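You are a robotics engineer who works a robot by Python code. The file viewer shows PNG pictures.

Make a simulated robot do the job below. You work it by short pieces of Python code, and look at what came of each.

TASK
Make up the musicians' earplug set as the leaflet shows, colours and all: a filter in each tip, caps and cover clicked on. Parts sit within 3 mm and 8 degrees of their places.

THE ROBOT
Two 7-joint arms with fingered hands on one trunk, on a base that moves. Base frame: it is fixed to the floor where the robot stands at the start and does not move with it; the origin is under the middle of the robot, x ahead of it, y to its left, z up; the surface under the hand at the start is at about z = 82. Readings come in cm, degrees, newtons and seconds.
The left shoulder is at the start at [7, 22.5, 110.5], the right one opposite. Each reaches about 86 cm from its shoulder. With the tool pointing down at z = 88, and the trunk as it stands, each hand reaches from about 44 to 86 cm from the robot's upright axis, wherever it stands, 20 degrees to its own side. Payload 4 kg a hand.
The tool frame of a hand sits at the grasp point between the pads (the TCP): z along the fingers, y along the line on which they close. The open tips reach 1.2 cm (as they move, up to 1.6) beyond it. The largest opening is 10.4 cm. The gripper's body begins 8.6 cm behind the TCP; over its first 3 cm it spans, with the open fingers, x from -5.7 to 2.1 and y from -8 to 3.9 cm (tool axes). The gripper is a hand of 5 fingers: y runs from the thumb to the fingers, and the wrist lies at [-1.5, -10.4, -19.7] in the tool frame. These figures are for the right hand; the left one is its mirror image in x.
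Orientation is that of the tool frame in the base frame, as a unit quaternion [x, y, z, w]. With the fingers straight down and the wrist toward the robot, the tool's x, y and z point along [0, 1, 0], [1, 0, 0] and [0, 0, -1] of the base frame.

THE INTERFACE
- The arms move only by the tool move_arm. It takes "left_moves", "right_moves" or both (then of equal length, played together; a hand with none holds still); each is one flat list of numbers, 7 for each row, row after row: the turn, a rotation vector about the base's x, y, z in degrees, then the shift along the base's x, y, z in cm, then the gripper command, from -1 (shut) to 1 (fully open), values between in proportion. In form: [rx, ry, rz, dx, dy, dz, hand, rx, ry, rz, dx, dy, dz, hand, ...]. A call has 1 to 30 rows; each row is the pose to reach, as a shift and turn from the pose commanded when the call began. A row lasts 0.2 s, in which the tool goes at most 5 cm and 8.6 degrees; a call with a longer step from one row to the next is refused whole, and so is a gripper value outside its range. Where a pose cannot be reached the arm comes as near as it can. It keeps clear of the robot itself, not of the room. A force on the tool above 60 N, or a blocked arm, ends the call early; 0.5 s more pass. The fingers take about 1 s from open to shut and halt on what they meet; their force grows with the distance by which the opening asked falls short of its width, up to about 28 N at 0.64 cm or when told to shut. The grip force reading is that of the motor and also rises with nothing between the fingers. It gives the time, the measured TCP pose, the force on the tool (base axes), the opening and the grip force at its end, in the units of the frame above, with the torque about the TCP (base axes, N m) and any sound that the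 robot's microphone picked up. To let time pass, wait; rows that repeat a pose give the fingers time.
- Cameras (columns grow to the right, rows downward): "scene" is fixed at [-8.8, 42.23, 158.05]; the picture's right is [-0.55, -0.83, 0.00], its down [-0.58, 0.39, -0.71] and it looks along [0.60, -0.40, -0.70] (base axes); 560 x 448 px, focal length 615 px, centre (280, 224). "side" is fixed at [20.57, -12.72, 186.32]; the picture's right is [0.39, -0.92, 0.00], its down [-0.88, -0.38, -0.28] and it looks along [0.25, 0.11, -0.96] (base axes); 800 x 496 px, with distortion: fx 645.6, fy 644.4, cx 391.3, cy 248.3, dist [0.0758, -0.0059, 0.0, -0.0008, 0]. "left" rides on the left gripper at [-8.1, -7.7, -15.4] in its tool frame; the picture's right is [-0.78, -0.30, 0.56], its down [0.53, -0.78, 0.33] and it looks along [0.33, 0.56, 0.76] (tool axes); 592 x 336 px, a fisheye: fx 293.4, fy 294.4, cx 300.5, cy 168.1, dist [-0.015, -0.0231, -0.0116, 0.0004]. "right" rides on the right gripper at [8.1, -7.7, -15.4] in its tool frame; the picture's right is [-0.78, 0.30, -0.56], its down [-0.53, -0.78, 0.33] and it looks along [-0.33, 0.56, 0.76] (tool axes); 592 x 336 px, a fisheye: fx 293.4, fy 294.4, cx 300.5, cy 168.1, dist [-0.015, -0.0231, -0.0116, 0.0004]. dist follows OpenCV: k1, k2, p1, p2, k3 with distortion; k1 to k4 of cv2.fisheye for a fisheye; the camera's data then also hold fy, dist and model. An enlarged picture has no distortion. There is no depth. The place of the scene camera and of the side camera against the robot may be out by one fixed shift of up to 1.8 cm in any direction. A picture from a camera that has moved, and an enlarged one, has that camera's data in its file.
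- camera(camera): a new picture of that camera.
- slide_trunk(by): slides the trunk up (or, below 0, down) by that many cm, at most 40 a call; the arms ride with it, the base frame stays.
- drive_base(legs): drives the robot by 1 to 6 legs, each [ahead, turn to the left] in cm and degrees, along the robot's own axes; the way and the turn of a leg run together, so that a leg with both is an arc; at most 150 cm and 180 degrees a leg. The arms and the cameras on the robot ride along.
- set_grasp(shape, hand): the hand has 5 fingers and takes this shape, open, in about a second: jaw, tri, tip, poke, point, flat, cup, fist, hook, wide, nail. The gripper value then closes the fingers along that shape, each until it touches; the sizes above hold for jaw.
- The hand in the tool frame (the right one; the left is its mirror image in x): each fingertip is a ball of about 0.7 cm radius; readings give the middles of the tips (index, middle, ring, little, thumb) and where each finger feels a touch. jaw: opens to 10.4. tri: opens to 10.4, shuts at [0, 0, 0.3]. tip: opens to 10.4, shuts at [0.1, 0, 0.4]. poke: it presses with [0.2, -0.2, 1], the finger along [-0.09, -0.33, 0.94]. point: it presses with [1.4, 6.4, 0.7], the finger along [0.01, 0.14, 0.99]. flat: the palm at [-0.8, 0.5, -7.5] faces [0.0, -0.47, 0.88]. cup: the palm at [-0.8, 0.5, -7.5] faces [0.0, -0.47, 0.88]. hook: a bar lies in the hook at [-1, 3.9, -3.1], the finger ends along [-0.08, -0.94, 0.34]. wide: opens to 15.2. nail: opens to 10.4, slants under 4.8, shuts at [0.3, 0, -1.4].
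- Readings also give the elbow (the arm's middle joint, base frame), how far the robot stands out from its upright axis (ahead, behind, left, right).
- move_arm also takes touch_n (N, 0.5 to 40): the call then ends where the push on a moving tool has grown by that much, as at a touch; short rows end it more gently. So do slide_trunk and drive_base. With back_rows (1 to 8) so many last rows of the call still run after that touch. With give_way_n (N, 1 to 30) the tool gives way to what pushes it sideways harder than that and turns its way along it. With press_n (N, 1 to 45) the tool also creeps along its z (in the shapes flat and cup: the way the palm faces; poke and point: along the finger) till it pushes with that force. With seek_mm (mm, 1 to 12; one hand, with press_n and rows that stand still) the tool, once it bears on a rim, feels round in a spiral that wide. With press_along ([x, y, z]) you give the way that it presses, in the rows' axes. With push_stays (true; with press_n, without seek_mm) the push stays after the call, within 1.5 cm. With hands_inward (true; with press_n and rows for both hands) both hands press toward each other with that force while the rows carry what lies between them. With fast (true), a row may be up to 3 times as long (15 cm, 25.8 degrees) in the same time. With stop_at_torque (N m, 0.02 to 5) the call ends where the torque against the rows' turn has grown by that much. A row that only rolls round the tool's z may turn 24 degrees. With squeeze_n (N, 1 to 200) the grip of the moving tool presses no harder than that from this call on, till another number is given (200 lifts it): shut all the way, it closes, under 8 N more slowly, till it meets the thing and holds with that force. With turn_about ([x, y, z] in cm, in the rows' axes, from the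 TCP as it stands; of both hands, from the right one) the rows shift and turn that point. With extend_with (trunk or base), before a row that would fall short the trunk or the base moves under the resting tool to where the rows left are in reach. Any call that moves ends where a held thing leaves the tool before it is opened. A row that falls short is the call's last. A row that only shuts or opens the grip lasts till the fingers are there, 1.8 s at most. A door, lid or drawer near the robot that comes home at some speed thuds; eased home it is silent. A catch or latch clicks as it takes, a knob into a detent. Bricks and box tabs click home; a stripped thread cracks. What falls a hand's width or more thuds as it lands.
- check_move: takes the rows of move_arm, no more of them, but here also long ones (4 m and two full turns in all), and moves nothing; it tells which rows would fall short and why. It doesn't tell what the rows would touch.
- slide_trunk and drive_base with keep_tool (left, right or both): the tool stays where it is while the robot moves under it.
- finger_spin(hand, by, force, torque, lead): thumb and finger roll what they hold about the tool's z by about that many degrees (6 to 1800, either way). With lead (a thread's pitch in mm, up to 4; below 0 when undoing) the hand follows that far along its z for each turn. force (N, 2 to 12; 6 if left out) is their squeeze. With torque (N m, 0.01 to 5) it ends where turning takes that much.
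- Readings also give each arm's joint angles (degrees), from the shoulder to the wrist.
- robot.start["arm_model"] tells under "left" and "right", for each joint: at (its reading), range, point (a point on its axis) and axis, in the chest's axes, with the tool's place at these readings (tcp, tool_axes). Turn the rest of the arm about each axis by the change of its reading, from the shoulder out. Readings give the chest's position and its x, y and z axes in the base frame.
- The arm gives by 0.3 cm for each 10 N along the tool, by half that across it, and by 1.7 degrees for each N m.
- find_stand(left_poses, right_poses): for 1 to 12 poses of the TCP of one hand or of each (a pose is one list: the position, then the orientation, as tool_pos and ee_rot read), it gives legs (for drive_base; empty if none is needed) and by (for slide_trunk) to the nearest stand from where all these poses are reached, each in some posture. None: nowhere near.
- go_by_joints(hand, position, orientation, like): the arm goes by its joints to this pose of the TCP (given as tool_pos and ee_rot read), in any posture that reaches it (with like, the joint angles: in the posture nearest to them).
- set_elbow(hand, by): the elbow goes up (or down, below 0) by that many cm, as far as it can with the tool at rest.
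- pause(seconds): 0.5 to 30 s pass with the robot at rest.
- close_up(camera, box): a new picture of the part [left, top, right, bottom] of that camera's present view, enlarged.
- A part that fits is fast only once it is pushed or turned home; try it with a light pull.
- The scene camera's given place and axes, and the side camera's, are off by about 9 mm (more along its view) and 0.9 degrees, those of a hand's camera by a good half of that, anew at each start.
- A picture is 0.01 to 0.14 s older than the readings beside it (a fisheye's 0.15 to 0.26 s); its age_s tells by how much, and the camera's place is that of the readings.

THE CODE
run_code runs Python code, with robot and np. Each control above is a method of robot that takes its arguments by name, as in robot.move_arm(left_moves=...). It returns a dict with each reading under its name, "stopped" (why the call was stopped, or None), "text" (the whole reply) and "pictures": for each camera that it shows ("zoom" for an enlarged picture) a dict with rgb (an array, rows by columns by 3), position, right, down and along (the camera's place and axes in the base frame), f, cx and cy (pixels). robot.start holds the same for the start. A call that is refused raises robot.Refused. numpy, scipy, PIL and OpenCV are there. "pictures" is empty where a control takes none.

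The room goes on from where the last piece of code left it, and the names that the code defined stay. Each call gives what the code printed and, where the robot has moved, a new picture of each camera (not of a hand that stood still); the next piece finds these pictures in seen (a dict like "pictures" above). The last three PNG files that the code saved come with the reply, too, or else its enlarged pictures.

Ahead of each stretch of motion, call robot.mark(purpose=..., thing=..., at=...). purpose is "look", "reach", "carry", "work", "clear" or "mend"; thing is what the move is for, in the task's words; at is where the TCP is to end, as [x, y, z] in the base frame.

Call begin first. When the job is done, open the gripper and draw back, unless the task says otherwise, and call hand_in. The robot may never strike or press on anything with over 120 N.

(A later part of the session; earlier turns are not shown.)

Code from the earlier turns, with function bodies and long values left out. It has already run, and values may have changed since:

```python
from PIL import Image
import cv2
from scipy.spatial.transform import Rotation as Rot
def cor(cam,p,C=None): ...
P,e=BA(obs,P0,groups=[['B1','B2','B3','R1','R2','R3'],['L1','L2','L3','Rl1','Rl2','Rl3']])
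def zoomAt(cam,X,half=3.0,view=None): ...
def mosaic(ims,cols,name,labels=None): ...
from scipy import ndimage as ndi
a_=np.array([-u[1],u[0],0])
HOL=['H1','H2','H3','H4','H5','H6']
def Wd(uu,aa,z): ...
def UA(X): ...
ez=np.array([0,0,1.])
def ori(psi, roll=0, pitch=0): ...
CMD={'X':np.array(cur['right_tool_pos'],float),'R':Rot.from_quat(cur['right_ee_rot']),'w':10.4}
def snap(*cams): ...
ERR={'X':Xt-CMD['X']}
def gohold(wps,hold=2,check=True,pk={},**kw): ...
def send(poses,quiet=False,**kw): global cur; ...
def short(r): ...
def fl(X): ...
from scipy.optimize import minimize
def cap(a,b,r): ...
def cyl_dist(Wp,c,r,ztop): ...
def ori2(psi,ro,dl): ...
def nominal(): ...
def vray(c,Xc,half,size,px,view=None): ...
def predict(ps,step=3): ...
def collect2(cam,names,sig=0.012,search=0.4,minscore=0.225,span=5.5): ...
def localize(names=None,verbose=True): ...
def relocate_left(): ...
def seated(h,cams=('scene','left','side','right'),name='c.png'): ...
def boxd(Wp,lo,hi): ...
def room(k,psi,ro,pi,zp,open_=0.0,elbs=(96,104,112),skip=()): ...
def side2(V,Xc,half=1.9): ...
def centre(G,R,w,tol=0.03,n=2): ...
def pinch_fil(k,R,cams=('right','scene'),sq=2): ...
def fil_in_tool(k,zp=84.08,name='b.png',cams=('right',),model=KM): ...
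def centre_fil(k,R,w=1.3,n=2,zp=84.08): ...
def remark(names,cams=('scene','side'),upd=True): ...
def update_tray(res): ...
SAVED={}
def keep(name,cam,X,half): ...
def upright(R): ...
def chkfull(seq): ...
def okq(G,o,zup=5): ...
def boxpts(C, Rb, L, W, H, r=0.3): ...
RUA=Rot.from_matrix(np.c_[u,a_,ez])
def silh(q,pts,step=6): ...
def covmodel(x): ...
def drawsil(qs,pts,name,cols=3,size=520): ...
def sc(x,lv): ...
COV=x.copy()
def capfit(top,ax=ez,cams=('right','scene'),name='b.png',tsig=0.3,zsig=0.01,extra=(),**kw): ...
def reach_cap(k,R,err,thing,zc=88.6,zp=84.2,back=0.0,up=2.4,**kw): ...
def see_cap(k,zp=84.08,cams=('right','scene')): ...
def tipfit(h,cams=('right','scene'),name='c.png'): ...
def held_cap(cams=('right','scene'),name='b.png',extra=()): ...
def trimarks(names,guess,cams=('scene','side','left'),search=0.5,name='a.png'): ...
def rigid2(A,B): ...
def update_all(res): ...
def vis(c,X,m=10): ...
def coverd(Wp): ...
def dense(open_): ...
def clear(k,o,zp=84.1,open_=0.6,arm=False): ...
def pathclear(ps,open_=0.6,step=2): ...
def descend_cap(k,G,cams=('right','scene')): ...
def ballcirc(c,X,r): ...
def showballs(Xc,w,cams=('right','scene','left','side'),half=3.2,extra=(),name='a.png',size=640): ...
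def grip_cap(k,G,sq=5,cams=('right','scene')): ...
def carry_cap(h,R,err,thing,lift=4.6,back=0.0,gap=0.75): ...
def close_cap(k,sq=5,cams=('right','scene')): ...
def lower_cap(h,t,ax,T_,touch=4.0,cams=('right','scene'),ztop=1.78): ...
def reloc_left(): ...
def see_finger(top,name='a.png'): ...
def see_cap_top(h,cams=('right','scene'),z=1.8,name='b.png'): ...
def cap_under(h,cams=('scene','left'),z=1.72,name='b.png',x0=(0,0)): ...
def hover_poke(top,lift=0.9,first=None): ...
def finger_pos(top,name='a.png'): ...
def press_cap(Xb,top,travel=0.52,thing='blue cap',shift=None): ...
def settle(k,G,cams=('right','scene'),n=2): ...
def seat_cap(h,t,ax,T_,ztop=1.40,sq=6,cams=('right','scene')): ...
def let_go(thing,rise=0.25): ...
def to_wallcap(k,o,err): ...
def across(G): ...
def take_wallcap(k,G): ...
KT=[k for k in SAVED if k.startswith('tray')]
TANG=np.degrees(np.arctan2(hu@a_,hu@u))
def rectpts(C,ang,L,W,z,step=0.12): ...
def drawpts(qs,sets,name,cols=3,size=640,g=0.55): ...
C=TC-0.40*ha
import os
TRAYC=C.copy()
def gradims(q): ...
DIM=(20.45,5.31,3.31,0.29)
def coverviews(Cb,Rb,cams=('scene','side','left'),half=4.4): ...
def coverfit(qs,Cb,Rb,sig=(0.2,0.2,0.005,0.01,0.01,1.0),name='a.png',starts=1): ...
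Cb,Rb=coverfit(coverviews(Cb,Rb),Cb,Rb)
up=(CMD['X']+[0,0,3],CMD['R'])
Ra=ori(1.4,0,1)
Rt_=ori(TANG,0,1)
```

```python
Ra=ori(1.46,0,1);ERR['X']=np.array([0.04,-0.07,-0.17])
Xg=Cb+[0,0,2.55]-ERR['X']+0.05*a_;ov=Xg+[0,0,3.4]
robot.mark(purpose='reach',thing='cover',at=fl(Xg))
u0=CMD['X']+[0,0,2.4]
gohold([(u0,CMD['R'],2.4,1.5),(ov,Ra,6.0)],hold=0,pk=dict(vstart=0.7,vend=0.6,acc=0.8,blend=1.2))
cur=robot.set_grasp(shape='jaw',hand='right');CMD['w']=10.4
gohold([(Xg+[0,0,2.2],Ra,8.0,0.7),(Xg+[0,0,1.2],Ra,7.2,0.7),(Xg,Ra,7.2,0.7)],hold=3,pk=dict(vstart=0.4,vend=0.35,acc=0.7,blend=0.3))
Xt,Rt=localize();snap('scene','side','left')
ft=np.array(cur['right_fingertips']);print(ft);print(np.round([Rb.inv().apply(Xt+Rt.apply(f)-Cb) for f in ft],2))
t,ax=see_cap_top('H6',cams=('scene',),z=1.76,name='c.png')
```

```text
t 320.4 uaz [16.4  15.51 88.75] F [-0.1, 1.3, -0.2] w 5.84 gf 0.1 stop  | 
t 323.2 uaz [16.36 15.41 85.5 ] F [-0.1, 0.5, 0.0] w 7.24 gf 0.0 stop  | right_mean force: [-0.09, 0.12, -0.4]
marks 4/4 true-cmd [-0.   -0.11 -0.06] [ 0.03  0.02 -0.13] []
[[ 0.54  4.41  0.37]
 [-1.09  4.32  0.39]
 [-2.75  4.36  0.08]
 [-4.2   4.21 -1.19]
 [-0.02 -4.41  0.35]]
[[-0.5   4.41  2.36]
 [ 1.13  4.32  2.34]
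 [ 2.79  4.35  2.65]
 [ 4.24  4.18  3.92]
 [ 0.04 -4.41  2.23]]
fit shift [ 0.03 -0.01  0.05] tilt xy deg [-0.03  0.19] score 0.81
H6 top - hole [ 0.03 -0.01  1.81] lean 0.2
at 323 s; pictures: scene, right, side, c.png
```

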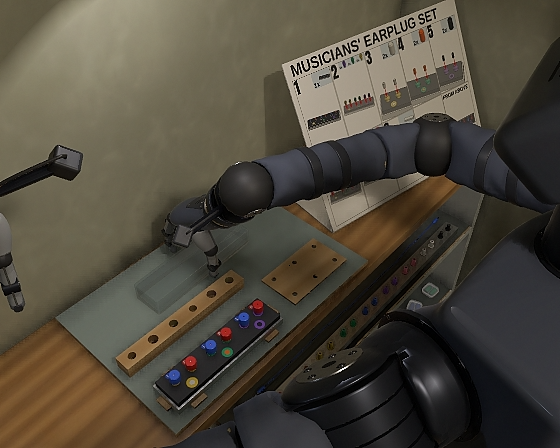

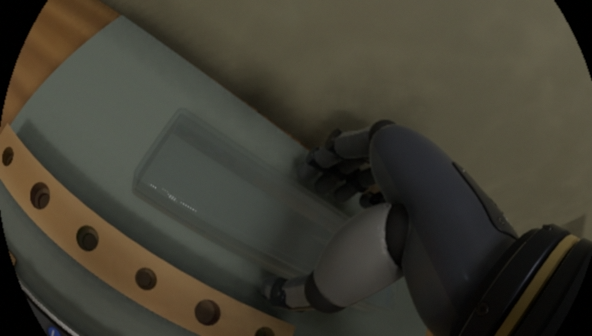

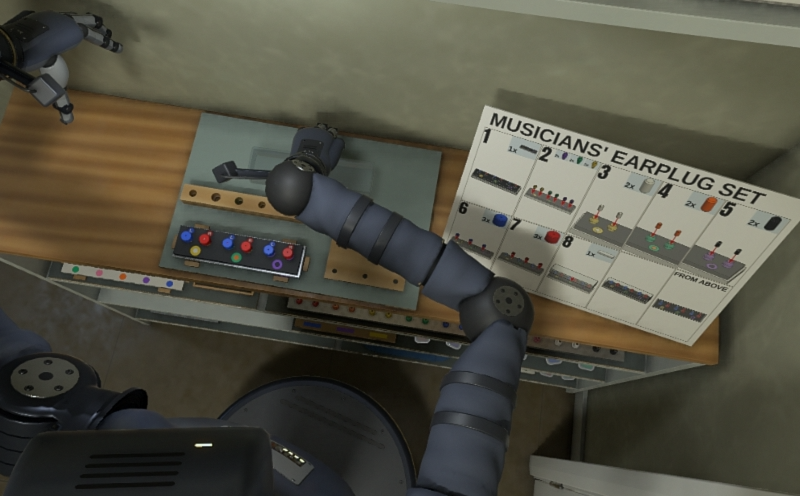

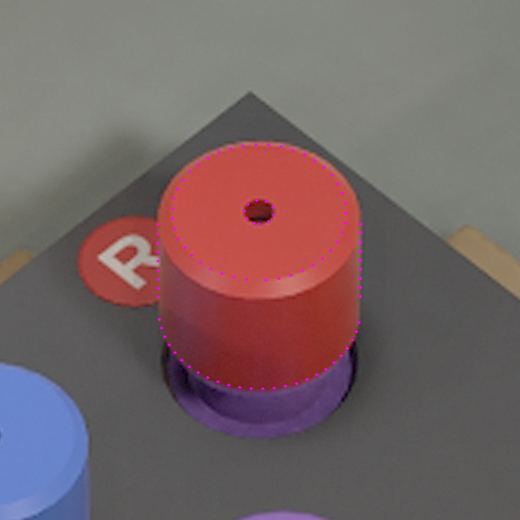

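```python
reloc_left();ims=[]
for h in HOL:
    cams=[c for c in ('scene','side','left') if vis(c,P[h]+1.7*ez,20)]
    t,ax=see_cap_top(h,cams=cams,z=1.77,name='t.png');im=np.array(Image.open('t.png'));ims.append(cv2.resize(im,None,fx=0.5,fy=0.5,interpolation=cv2.INTER_AREA))
mosaic(ims,2,'a.png')
res=remark(['L1','Rl1','C1','L2','Rl2','C2','L3','Rl3','C3'])
```

```text
left marks 9 9 0.008
fit shift [-0.01 -0.05 -0.  ] tilt xy deg [0.37 0.19] score 0.84
H1 top - hole [-0.01 -0.05  1.77] lean 0.4
fit shift [-0.01  0.05 -0.  ] tilt xy deg [0.19 0.06] score 0.87
H2 top - hole [-0.01  0.05  1.77] lean 0.2
fit shift [-0.03 -0.06 -0.  ] tilt xy deg [0.24 0.11] score 0.85
H3 top - hole [-0.03 -0.06  1.77] lean 0.3
fit shift [-0.05 -0.    0.02] tilt xy deg [-0.25 -0.17] score 0.89
H4 top - hole [-0.05 -0.    1.79] lean 0.3
fit shift [-0.03 -0.02  0.02] tilt xy deg [ 0.09 -0.02] score 0.83
H5 top - hole [-0.03 -0.02  1.79] lean 0.1
fit shift [ 0.05 -0.02  0.01] tilt xy deg [0.12 0.08] score 0.90
H6 top - hole [ 0.05 -0.02  1.78] lean 0.1
C1 [[0.006, -0.01], [-0.008, -0.002]]
C2 [[-0.004, -0.008], [-0.008, -0.004]]
C3 [[-0.002, -0.016], [-0.004, 0.0]]
L1 [[-0.01, -0.004]]
Rl1 [[-0.01, -0.004]]
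L2 [[-0.004, -0.002]]
Rl2 [[0.004, -0.004]]
at 323 s; pictures: t.png, a.png
```

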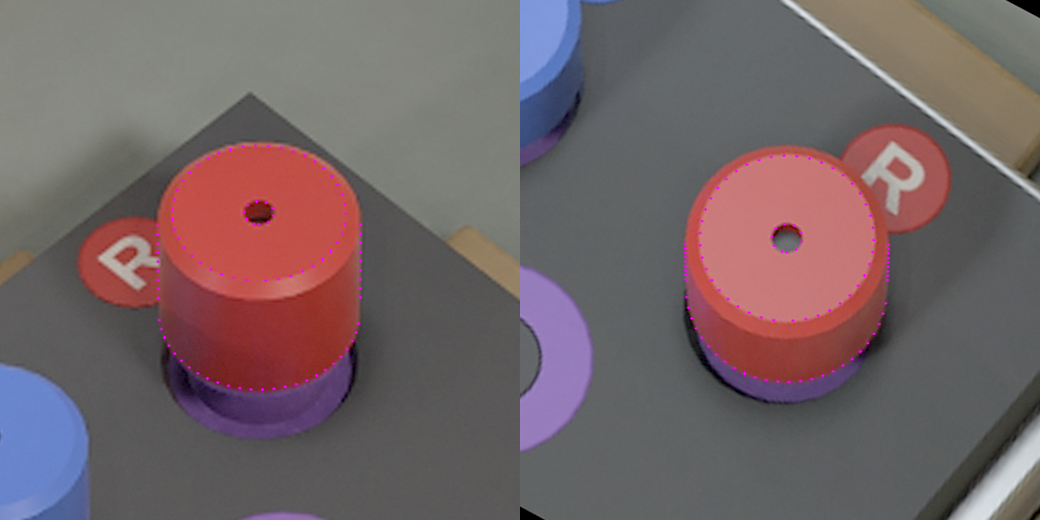

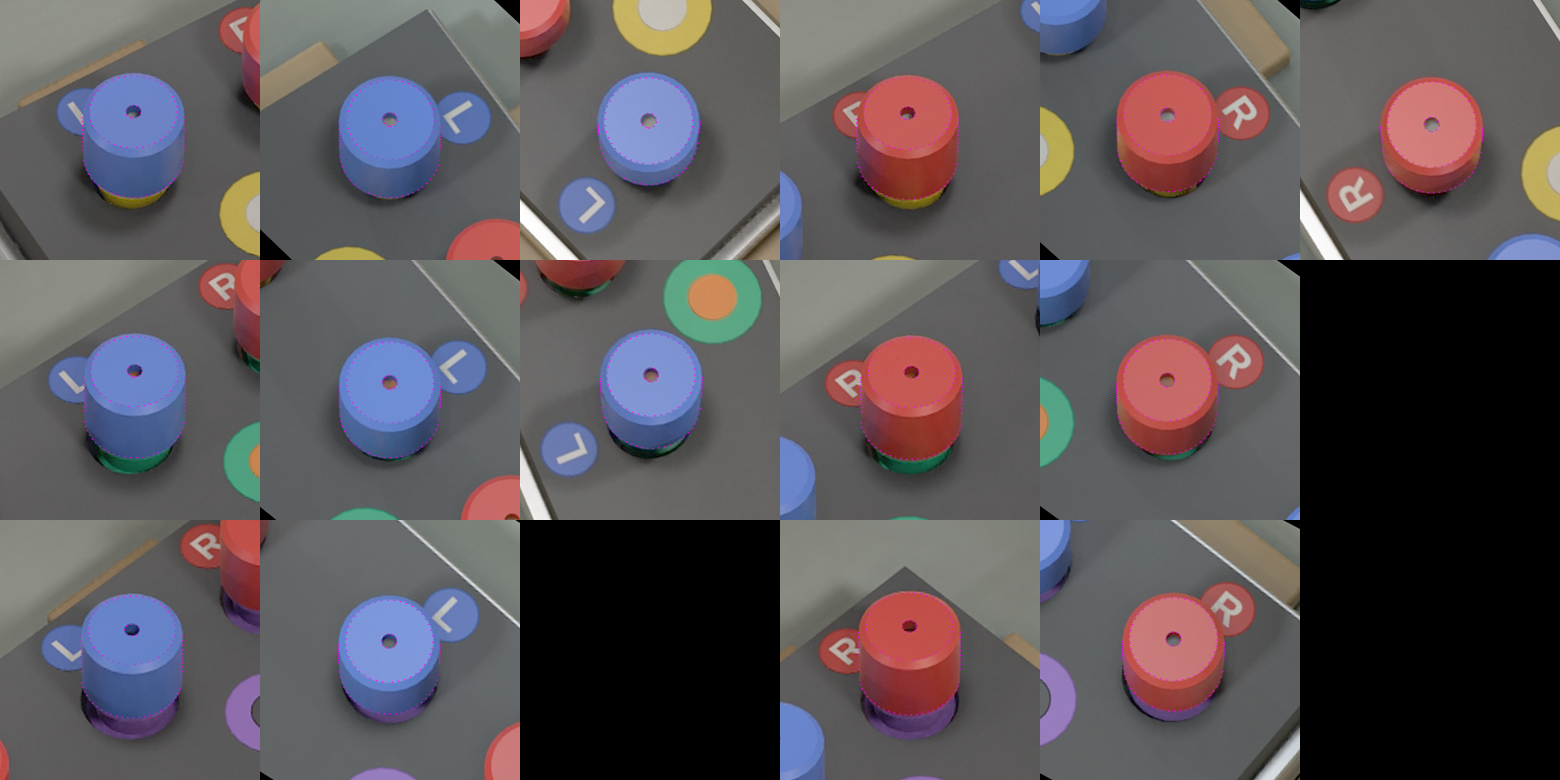

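```python
WV=4.5
X0=CMD['X'].copy()
send([(X0-[0,0,0.08],Ra,5.9),(X0-[0,0,0.08],Ra,WV),(X0-[0,0,0.08],Ra,WV),(X0-[0,0,0.08],Ra,WV)],squeeze_n=8)
Xt,Rt=localize();snap('scene','side');reloc_left();print(cur['right_fingertips'])
qs=coverviews(Cb,Rb,cams=('scene','side','right'))
C1_,R1_=coverfit(qs,Cb,Rb,sig=(0.2,0.2,0.03,0.5,0.3,1.5))
```

```text
t 325.3 uaz [16.34 15.42 85.34] F [1.0, -0.6, 0.2] w 4.9 gf 8.1 stop  | right_mean force: [-0.09, -0.22, 0.29] / right_touch: [[0.63, 2.62, 0.46], [-1.14, 2.49, 0.43], [-2.83, 2.56, 0.02], [-4.29, 2.69, -0.77], [-0.04, -2.83, 0.29]]
marks 4/4 true-cmd [ 0.03 -0.08 -0.16] [ 0.08 -0.03 -0.15] []
left marks 8 8 0.008
[[0.61, 3.2, 0.45], [-1.09, 3.28, 0.42], [-2.83, 3.13, 0.02], [-4.32, 2.84, -1.27], [0.09, -3.26, 0.2]]
shift [-0.08 -0.09  0.01  0.22 -0.01  0.21] score 0.49
at 325 s; pictures: scene, right, side, a.png
```

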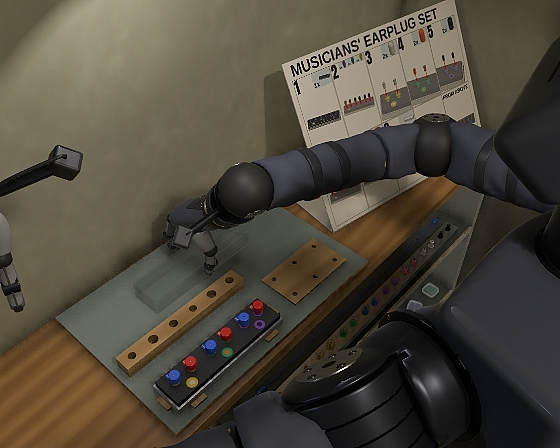

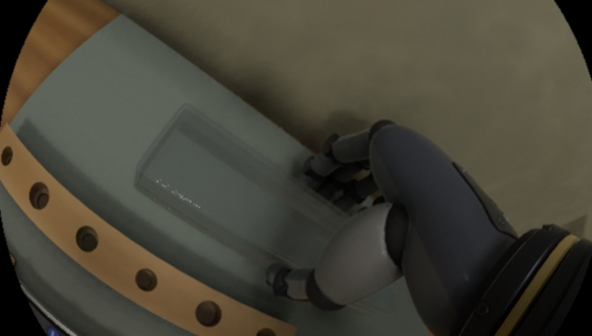

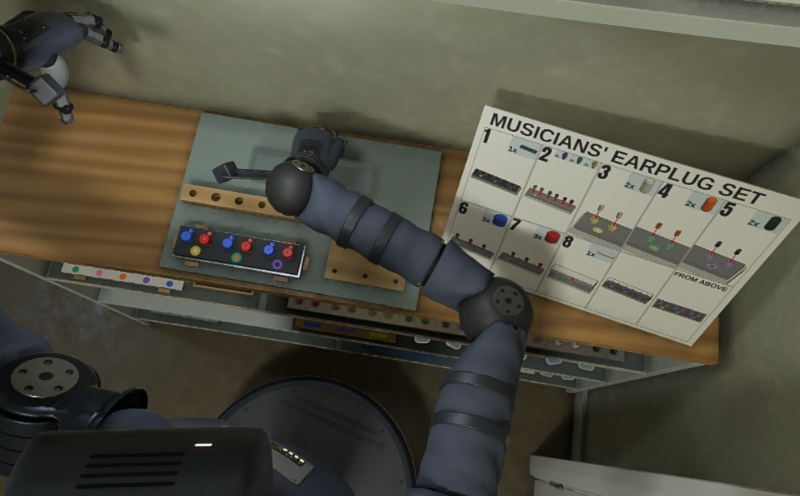

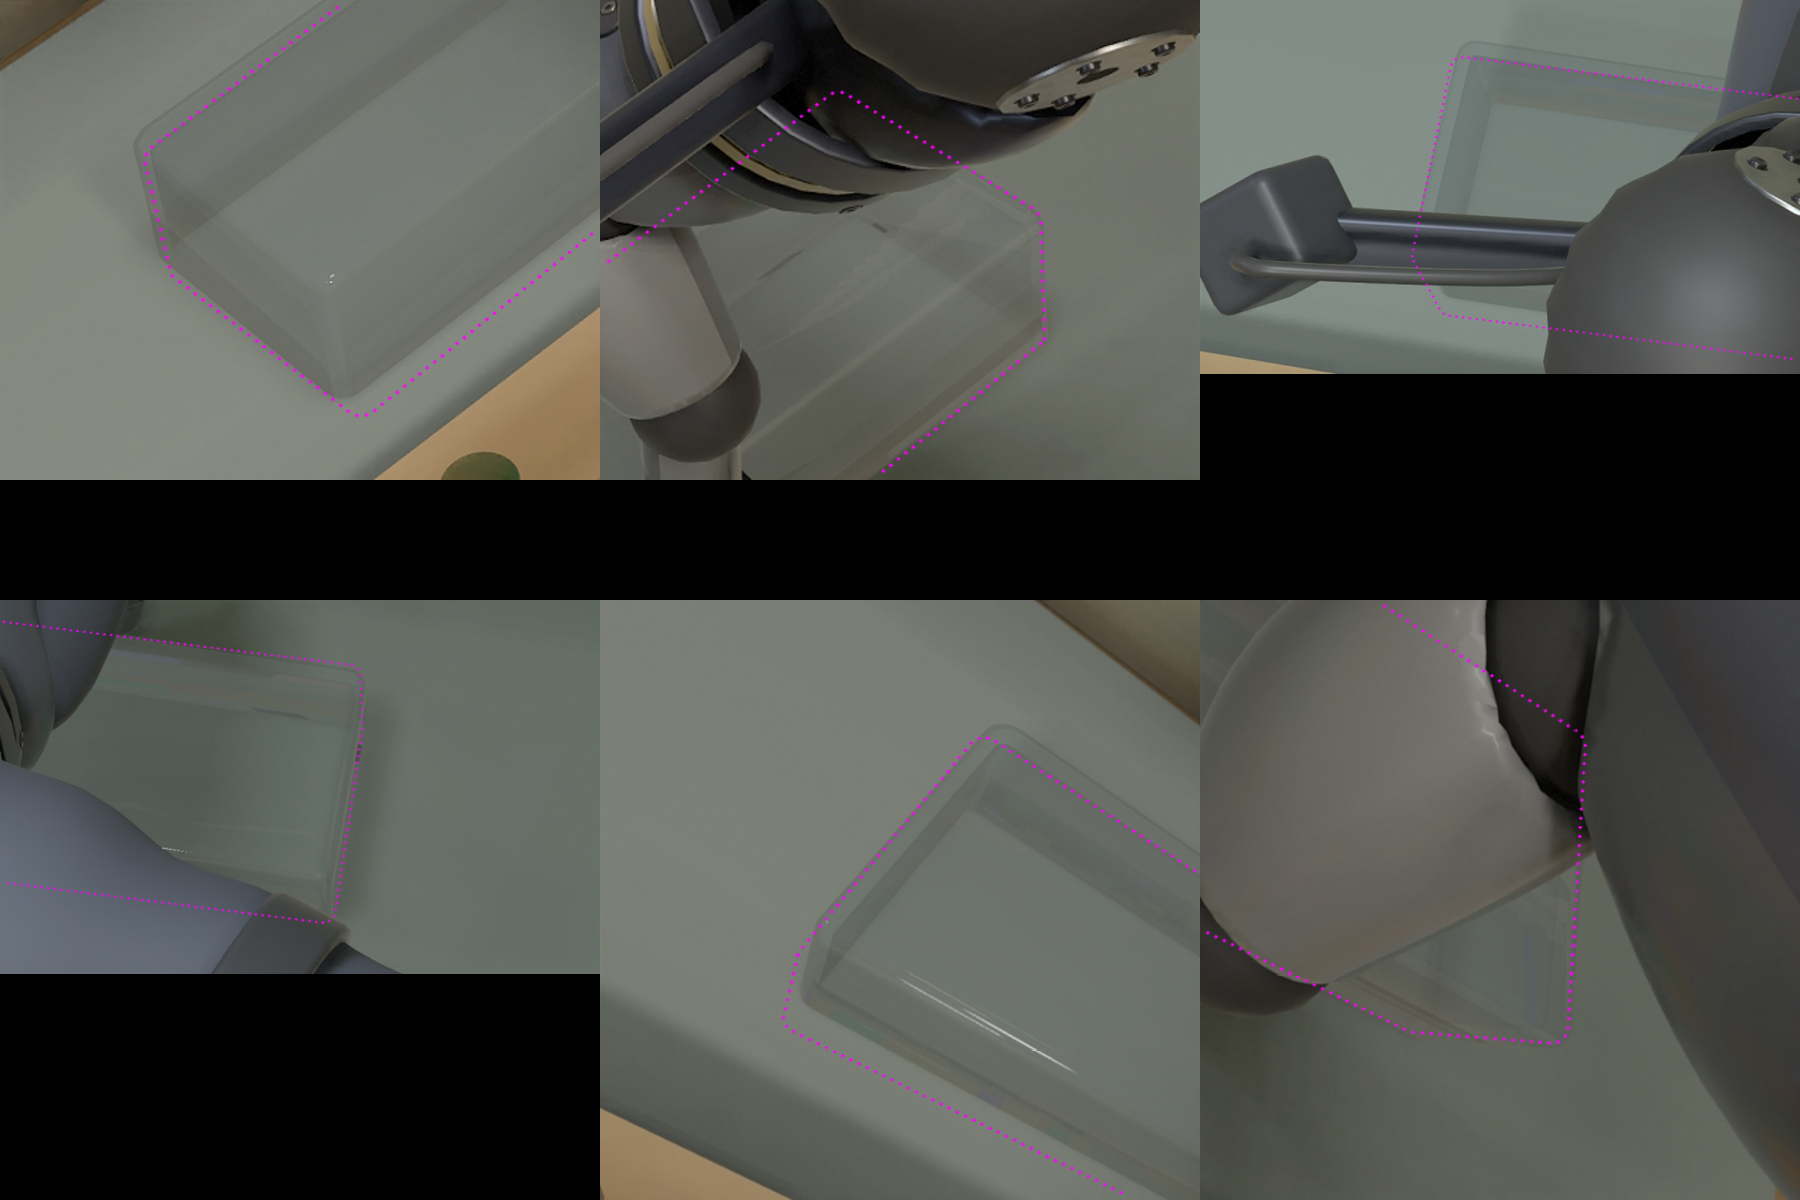

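```python
def coverfit(qs,Cb,Rb,sig=(0.2,0.2,0.005,0.01,0.01,1.0),name='a.png',nrand=150,keepn=3,draw=None):
    Gs=[gradims(q) for q in qs];sig=np.array(sig,float)
    def pose(x): return Cb+RUA.apply(x[:3]),Rot.from_rotvec(RUA.apply(np.radians(x[3:])))*Rb
    def f(z,lv):
        pts=boxpts(*pose(z*sig),*DIM);S=0
        for q,g in zip(qs,Gs):
            A,N=silh(q,pts,4)
            if len(A)<5: continue
            X_,Y_=A[None,:,0].astype(np.float32),A[None,:,1].astype(np.float32)
            v=cv2.remap(g[lv][0],X_,Y_,cv2.INTER_LINEAR)[0]*N[:,0]+cv2.remap(g[lv][1],X_,Y_,cv2.INTER_LINEAR)[0]*N[:,1]
            S+=np.minimum(np.abs(v),0.02).mean()/0.02
        return -S/len(qs)+0.004*(z@z)
    Z=np.vstack([np.zeros(6),np.random.default_rng(1).normal(size=(nrand,6))*0.8]);s=np.array([f(z,0) for z in Z]);out=[]
    for z in Z[np.argsort(s)[:keepn]]:
        for lv,st in ((0,0.3),(1,0.1)):
            z=minimize(f,z,args=(lv,),method='Nelder-Mead',options=dict(initial_simplex=np.vstack([z,z+np.eye(6)*st]),xatol=1e-2,fatol=1e-4,maxfev=220)).x
        out.append((f(z,1),z))
    z=min(out,key=lambda o:o[0])[1]
    C2,R2=pose(z*sig);print('shift',np.round(z*sig,3),'score',[round(-o[0],2) for o in out])
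    if name: drawsil(qs,boxpts(C2,R2,*DIM),name,3,600)
    return C2,R2
import time;t0=time.time()
C1_,R1_=coverfit(qs,Cb+0.1*a_,Rot.from_euler('z',-1.1,degrees=True)*Rb,sig=(0.1,0.1,0.03,0.5,0.2,0.5));print(time.time()-t0)
```

```text
shift [-0.05 -0.01  0.01  0.13  0.04 -0.22] score [np.float64(0.71), np.float64(0.71), np.float64(0.71)]
14.410204648971558
at 325 s; pictures: a.png
```

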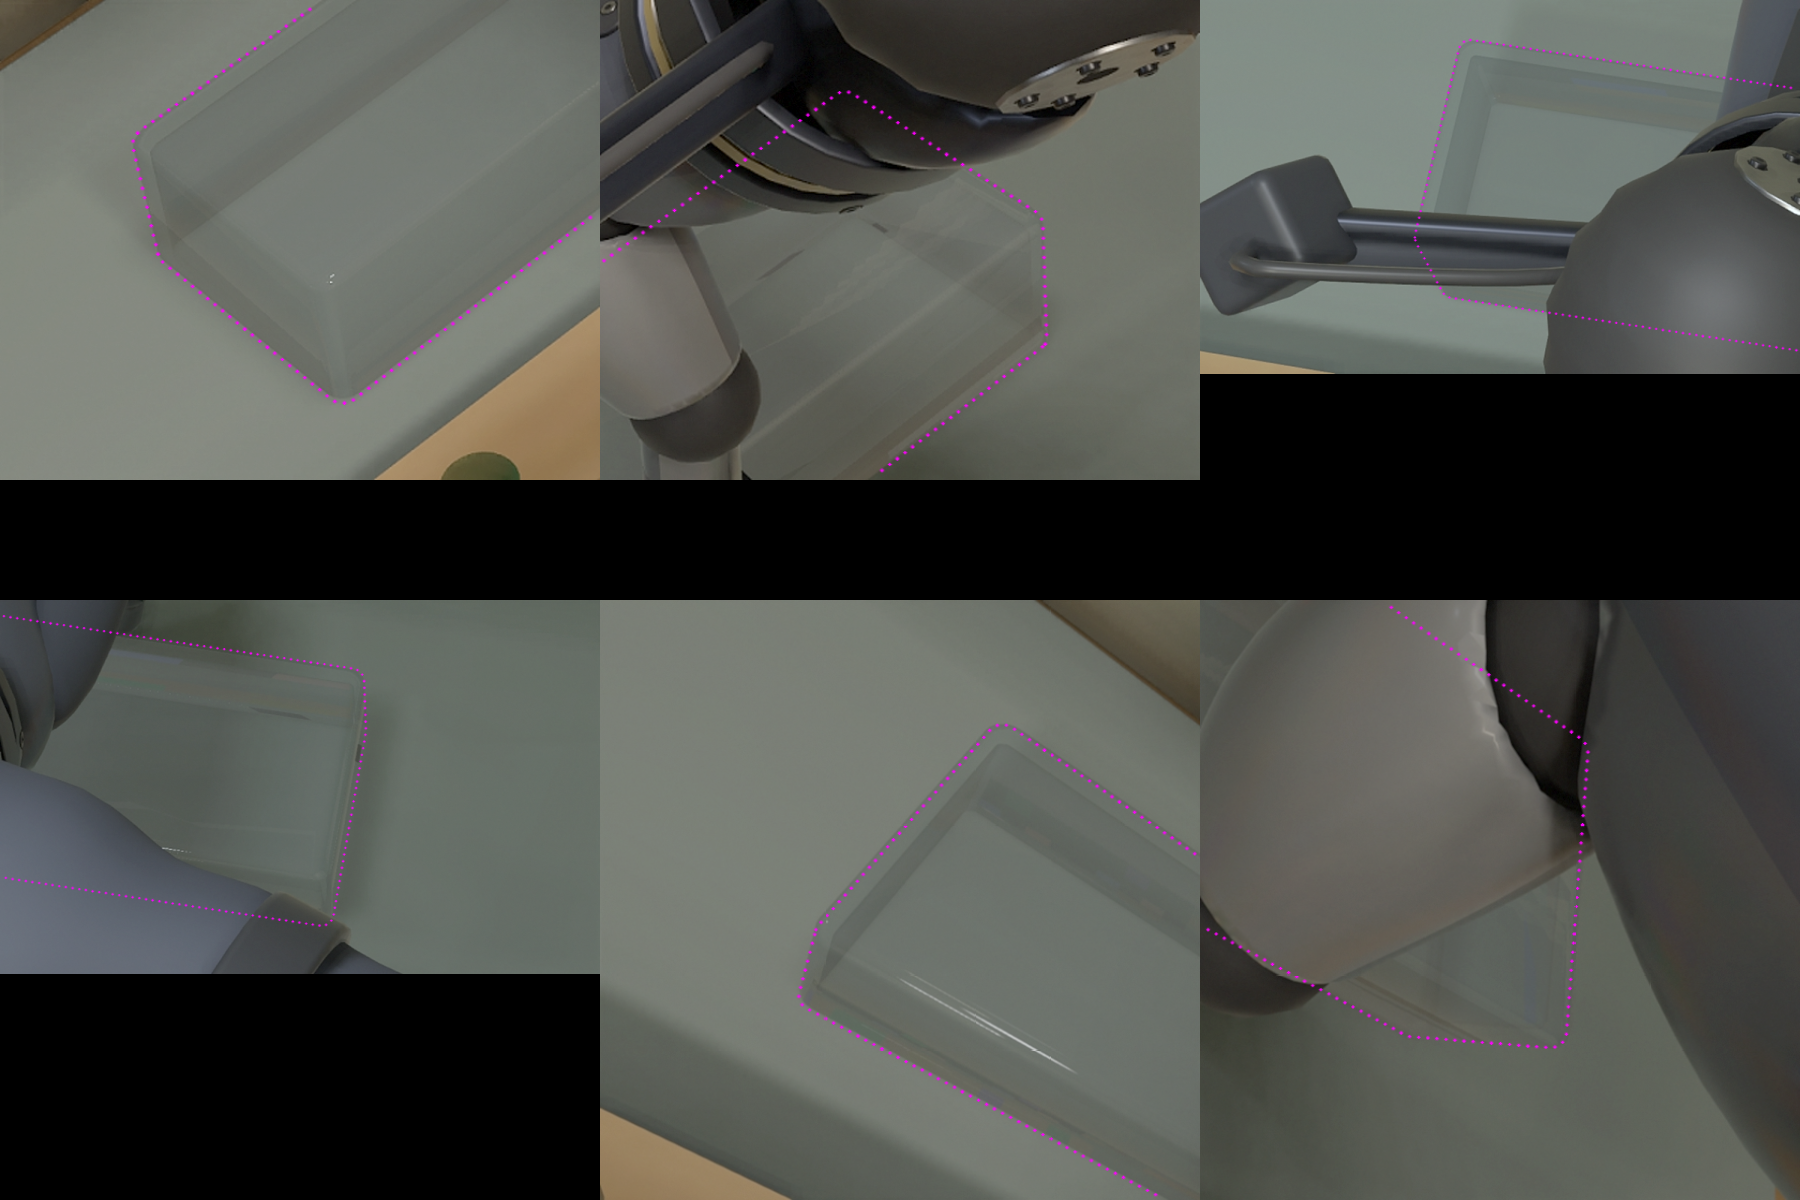

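```python
HC={'C':Rt.inv().apply(C1_-Xt),'R':Rt.inv()*R1_};print(HC['C'])
RT=Rot.from_euler('z',TANG,degrees=True)*RUA
def tool_for(Cg,Rg):
    R=Rg*HC['R'].inv();return Cg-R.apply(HC['C'])-ERR['X'],R
ERR['X']=np.array([0.08,-0.05,-0.17])
Cg=TRAYC.copy();Cg[2]=86.3
Xh,Rh=tool_for(Cg,RT);u0=CMD['X']+[0,0,5.0];ov=Xh+[0,0,1.9]
robot.mark(purpose='carry',thing='cover',at=fl(Xh-[0,0,1.95]))
gohold([(u0,CMD['R'],WV,1.5),(ov,Rh,WV,3.0),(Xh,Rh,WV,0.8)],hold=4,pk=dict(vstart=0.5,vend=0.3,acc=0.6,blend=0.9))
Xt,Rt=localize(['S1','S2','S3','S4','S5','S6','C1','C2','L1','D1','D4']);snap('scene','side');reloc_left()
Cp,Rp_=Xt+Rt.apply(HC['C']),Rt*HC['R']
qs=coverviews(Cp,Rp_,cams=('scene','side','right','left'))
print(len(qs));drawsil(qs,boxpts(Cp,Rp_,*DIM),'a.png',3,600)
```

```text
[0.06 0.01 2.47]
t 329.0 uaz [ 7.27  0.23 88.62] F [-0.3, -0.2, -1.4] w 4.83 gf 8.3 stop  | right_mean force: [0.11, 0.18, -0.51] / right_touch: [[0.61, 2.75, 0.45], [-1.06, 2.58, 0.41], [-2.75, 2.62, 0.04], [-4.28, 2.56, -0.83], [0.01, -2.67, 0.33]]
marks 4/4 true-cmd [ 0.08  0.06 -0.3 ] [0.25 0.35 0.32] []
left marks 6 6 0.008
7
at 329 s; pictures: scene, right, side, a.png
```

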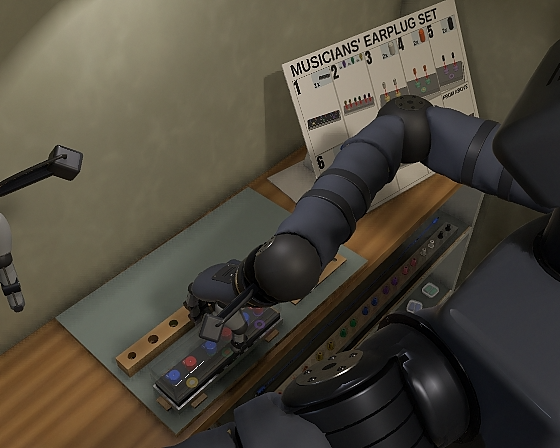

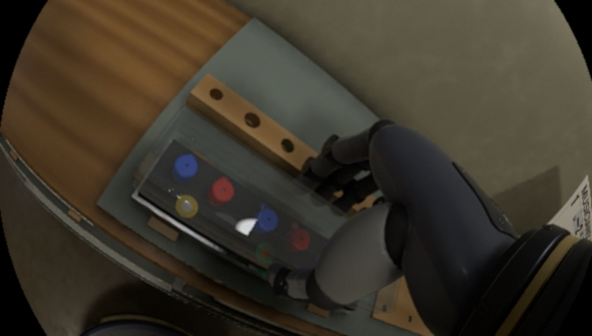

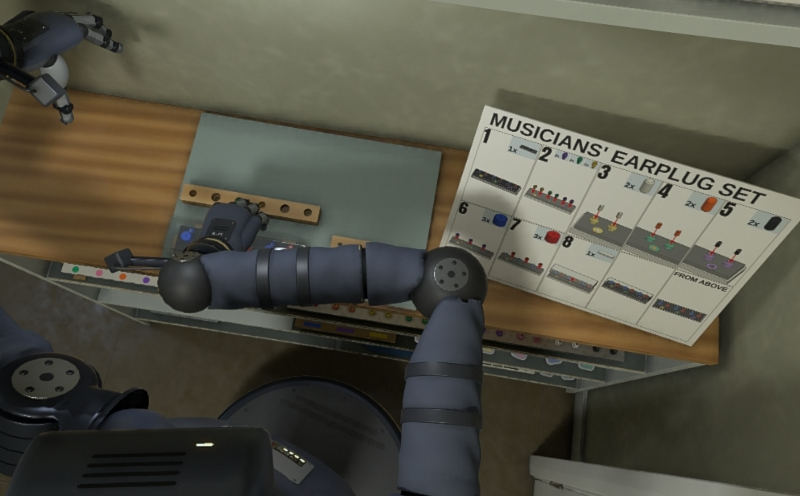

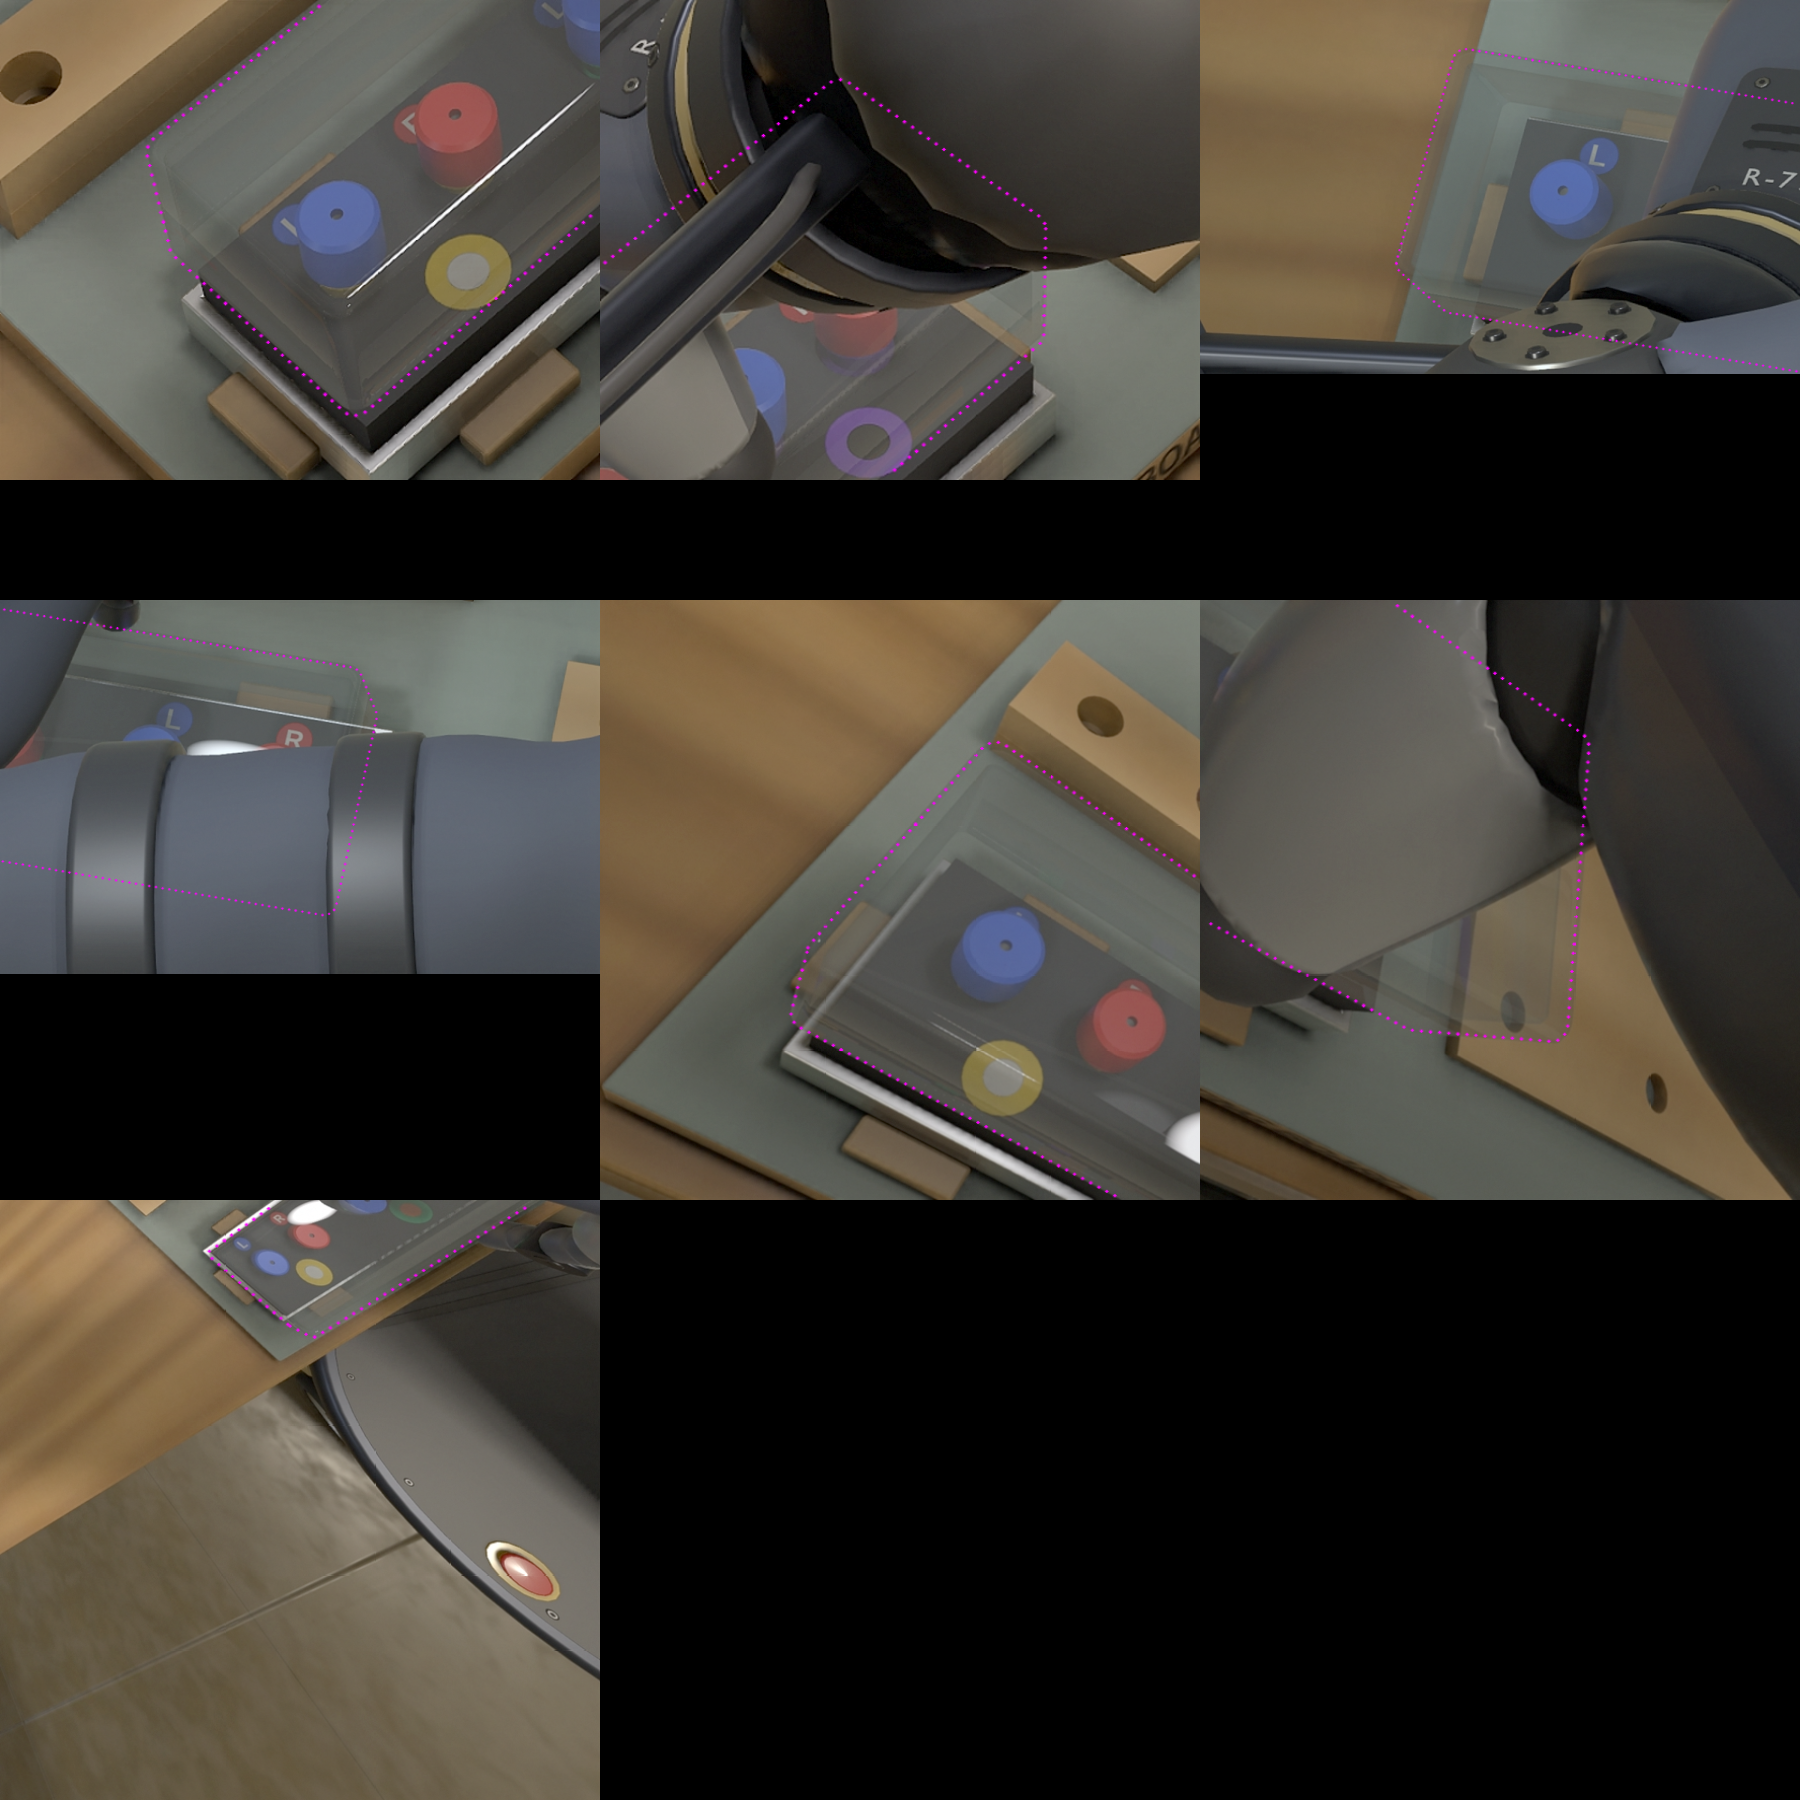

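```python
def relpose(Cc,Rc):
    d=RT.inv().apply(Cc-TRAYC);rv=np.degrees((RT.inv()*Rc).as_rotvec())
    ends=[RT.inv().apply(Cc+Rc.apply([s*10,0,0])-TRAYC)-[s*10,0,0] for s in (-1,1)]
    print('cover - tray (along, across, bottom over insert)',np.round(d,2),'tilt x,y, yaw',np.round(rv,2),'left end',np.round(ends[0],2),'right end',np.round(ends[1],2))
relpose(Cp,Rp_)
qs=qs[:6]
Cc,Rc=coverfit(qs,Cp,Rp_,sig=(0.08,0.08,0.08,1.0,0.4,0.4));relpose(Cc,Rc)
```

```text
cover - tray (along, across, bottom over insert) [-0.13  0.01  1.02] tilt x,y, yaw [-0.28  0.33  0.32] left end [-0.13 -0.04  1.08] right end [-0.13  0.07  0.96]
shift [-0.01 -0.01  0.1  -0.81  0.14 -0.04] score [np.float64(0.69), np.float64(0.7), np.float64(0.7)]
cover - tray (along, across, bottom over insert) [-0.14  0.    1.12] tilt x,y, yaw [-1.08  0.45  0.27] left end [-0.14 -0.05  1.2 ] right end [-0.14  0.05  1.04]
at 329 s; pictures: a.png
```

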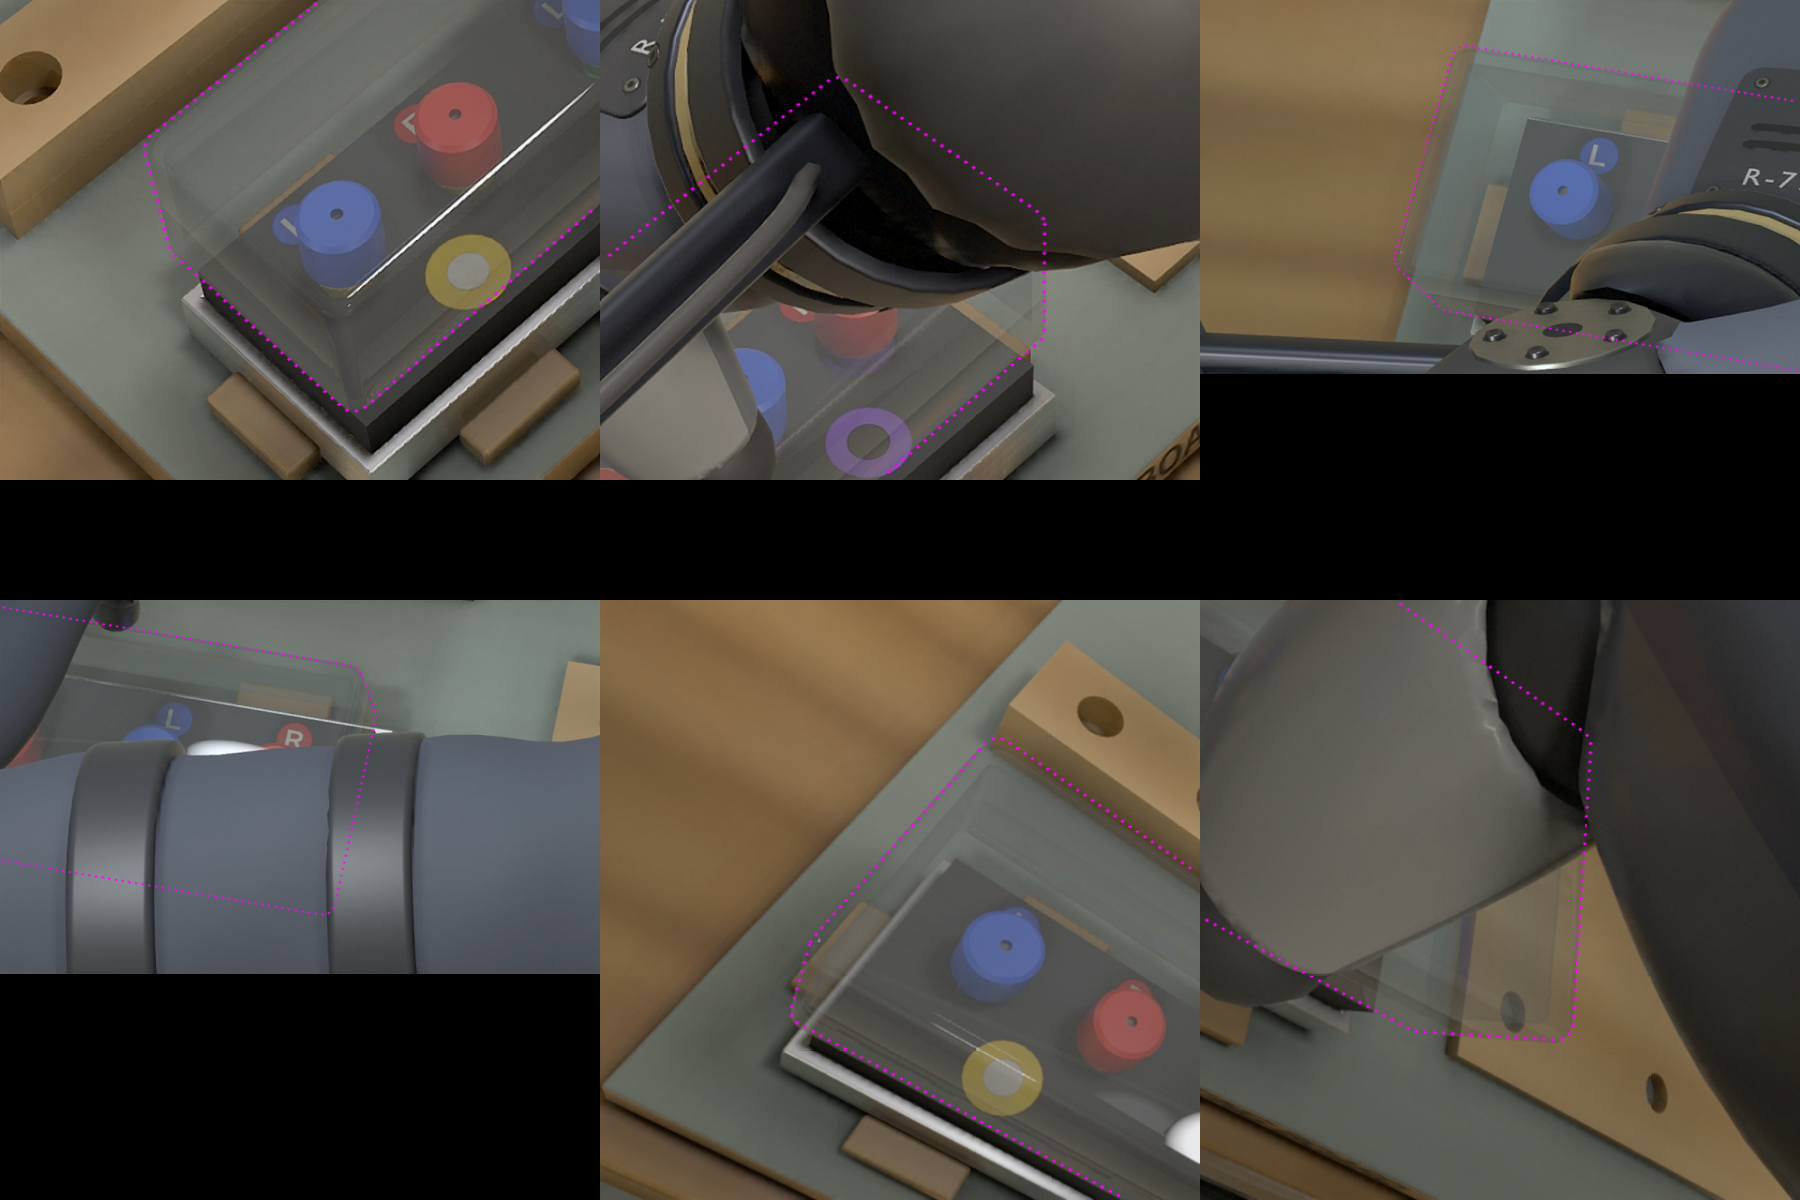

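```python
def hold_cover(Cc,Rc):
    Xt,Rt=ERR['T'];HC['C']=Rt.inv().apply(Cc-Xt);HC['R']=Rt.inv()*Rc
def cmd_for(Cc,Rc,Cg,Rg,gain=1.0):
    dR=Rot.from_rotvec((Rg*Rc.inv()).as_rotvec()*gain);Xt=CMD['X']+ERR['X']
    return Cg+dR.apply(Xt-Cc)-ERR['X'],dR*CMD['R']
def meas_cover(name='a.png',sig=(0.06,0.06,0.06,0.6,0.3,0.3),fit=True):
    Xt,Rt=localize(['S1','S2','S3','S4','S5','S6','C1','C2','L1','D1','D4']);snap('scene','side')
    Cp,Rp_=Xt+Rt.apply(HC['C']),Rt*HC['R'];relpose(Cp,Rp_)
    qs=coverviews(Cp,Rp_,cams=('scene','side','right'))
    Cc,Rc=coverfit(qs,Cp,Rp_,sig=sig,name=name,nrand=80,keepn=2);relpose(Cc,Rc);return Cc,Rc
hold_cover(Cc,Rc)
X1,R1c=cmd_for(Cc,Rc,TRAYC+[0,0,0.22],RT)
gohold([(X1+[0,0,0.45],R1c,WV,0.35),(X1,R1c,WV,0.3)],hold=4,pk=dict(vstart=0.25,vend=0.15,acc=0.5,blend=0.2))
Cc,Rc=meas_cover()
```

```text
t 330.7 uaz [ 7.46  0.11 87.76] F [-0.2, 0.5, -1.9] w 4.85 gf 7.5 stop  | right_mean force: [0.08, -0.04, -0.5] / right_touch: [[0.6, 2.65, 0.42], [-1.08, 2.64, 0.43], [-2.71, 2.56, -0.02], [-4.33, 2.65, -0.8], [0.02, -2.71, 0.23]]
marks 4/4 true-cmd [ 0.11  0.01 -0.27] [0.01 0.06 0.04] []
cover - tray (along, across, bottom over insert) [0.07 0.03 0.25] tilt x,y, yaw [ 0.22 -0.3  -0.28] left end [0.07 0.08 0.19] right end [ 0.07 -0.02  0.3 ]
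shift [-0.02 -0.03  0.01  0.18 -0.04  0.06] score [np.float64(0.73), np.float64(0.73)]
cover - tray (along, across, bottom over insert) [ 0.05 -0.    0.26] tilt x,y, yaw [ 0.4  -0.34 -0.22] left end [0.05 0.04 0.2 ] right end [ 0.05 -0.04  0.32]
at 331 s; pictures: scene, right, side, a.png
```

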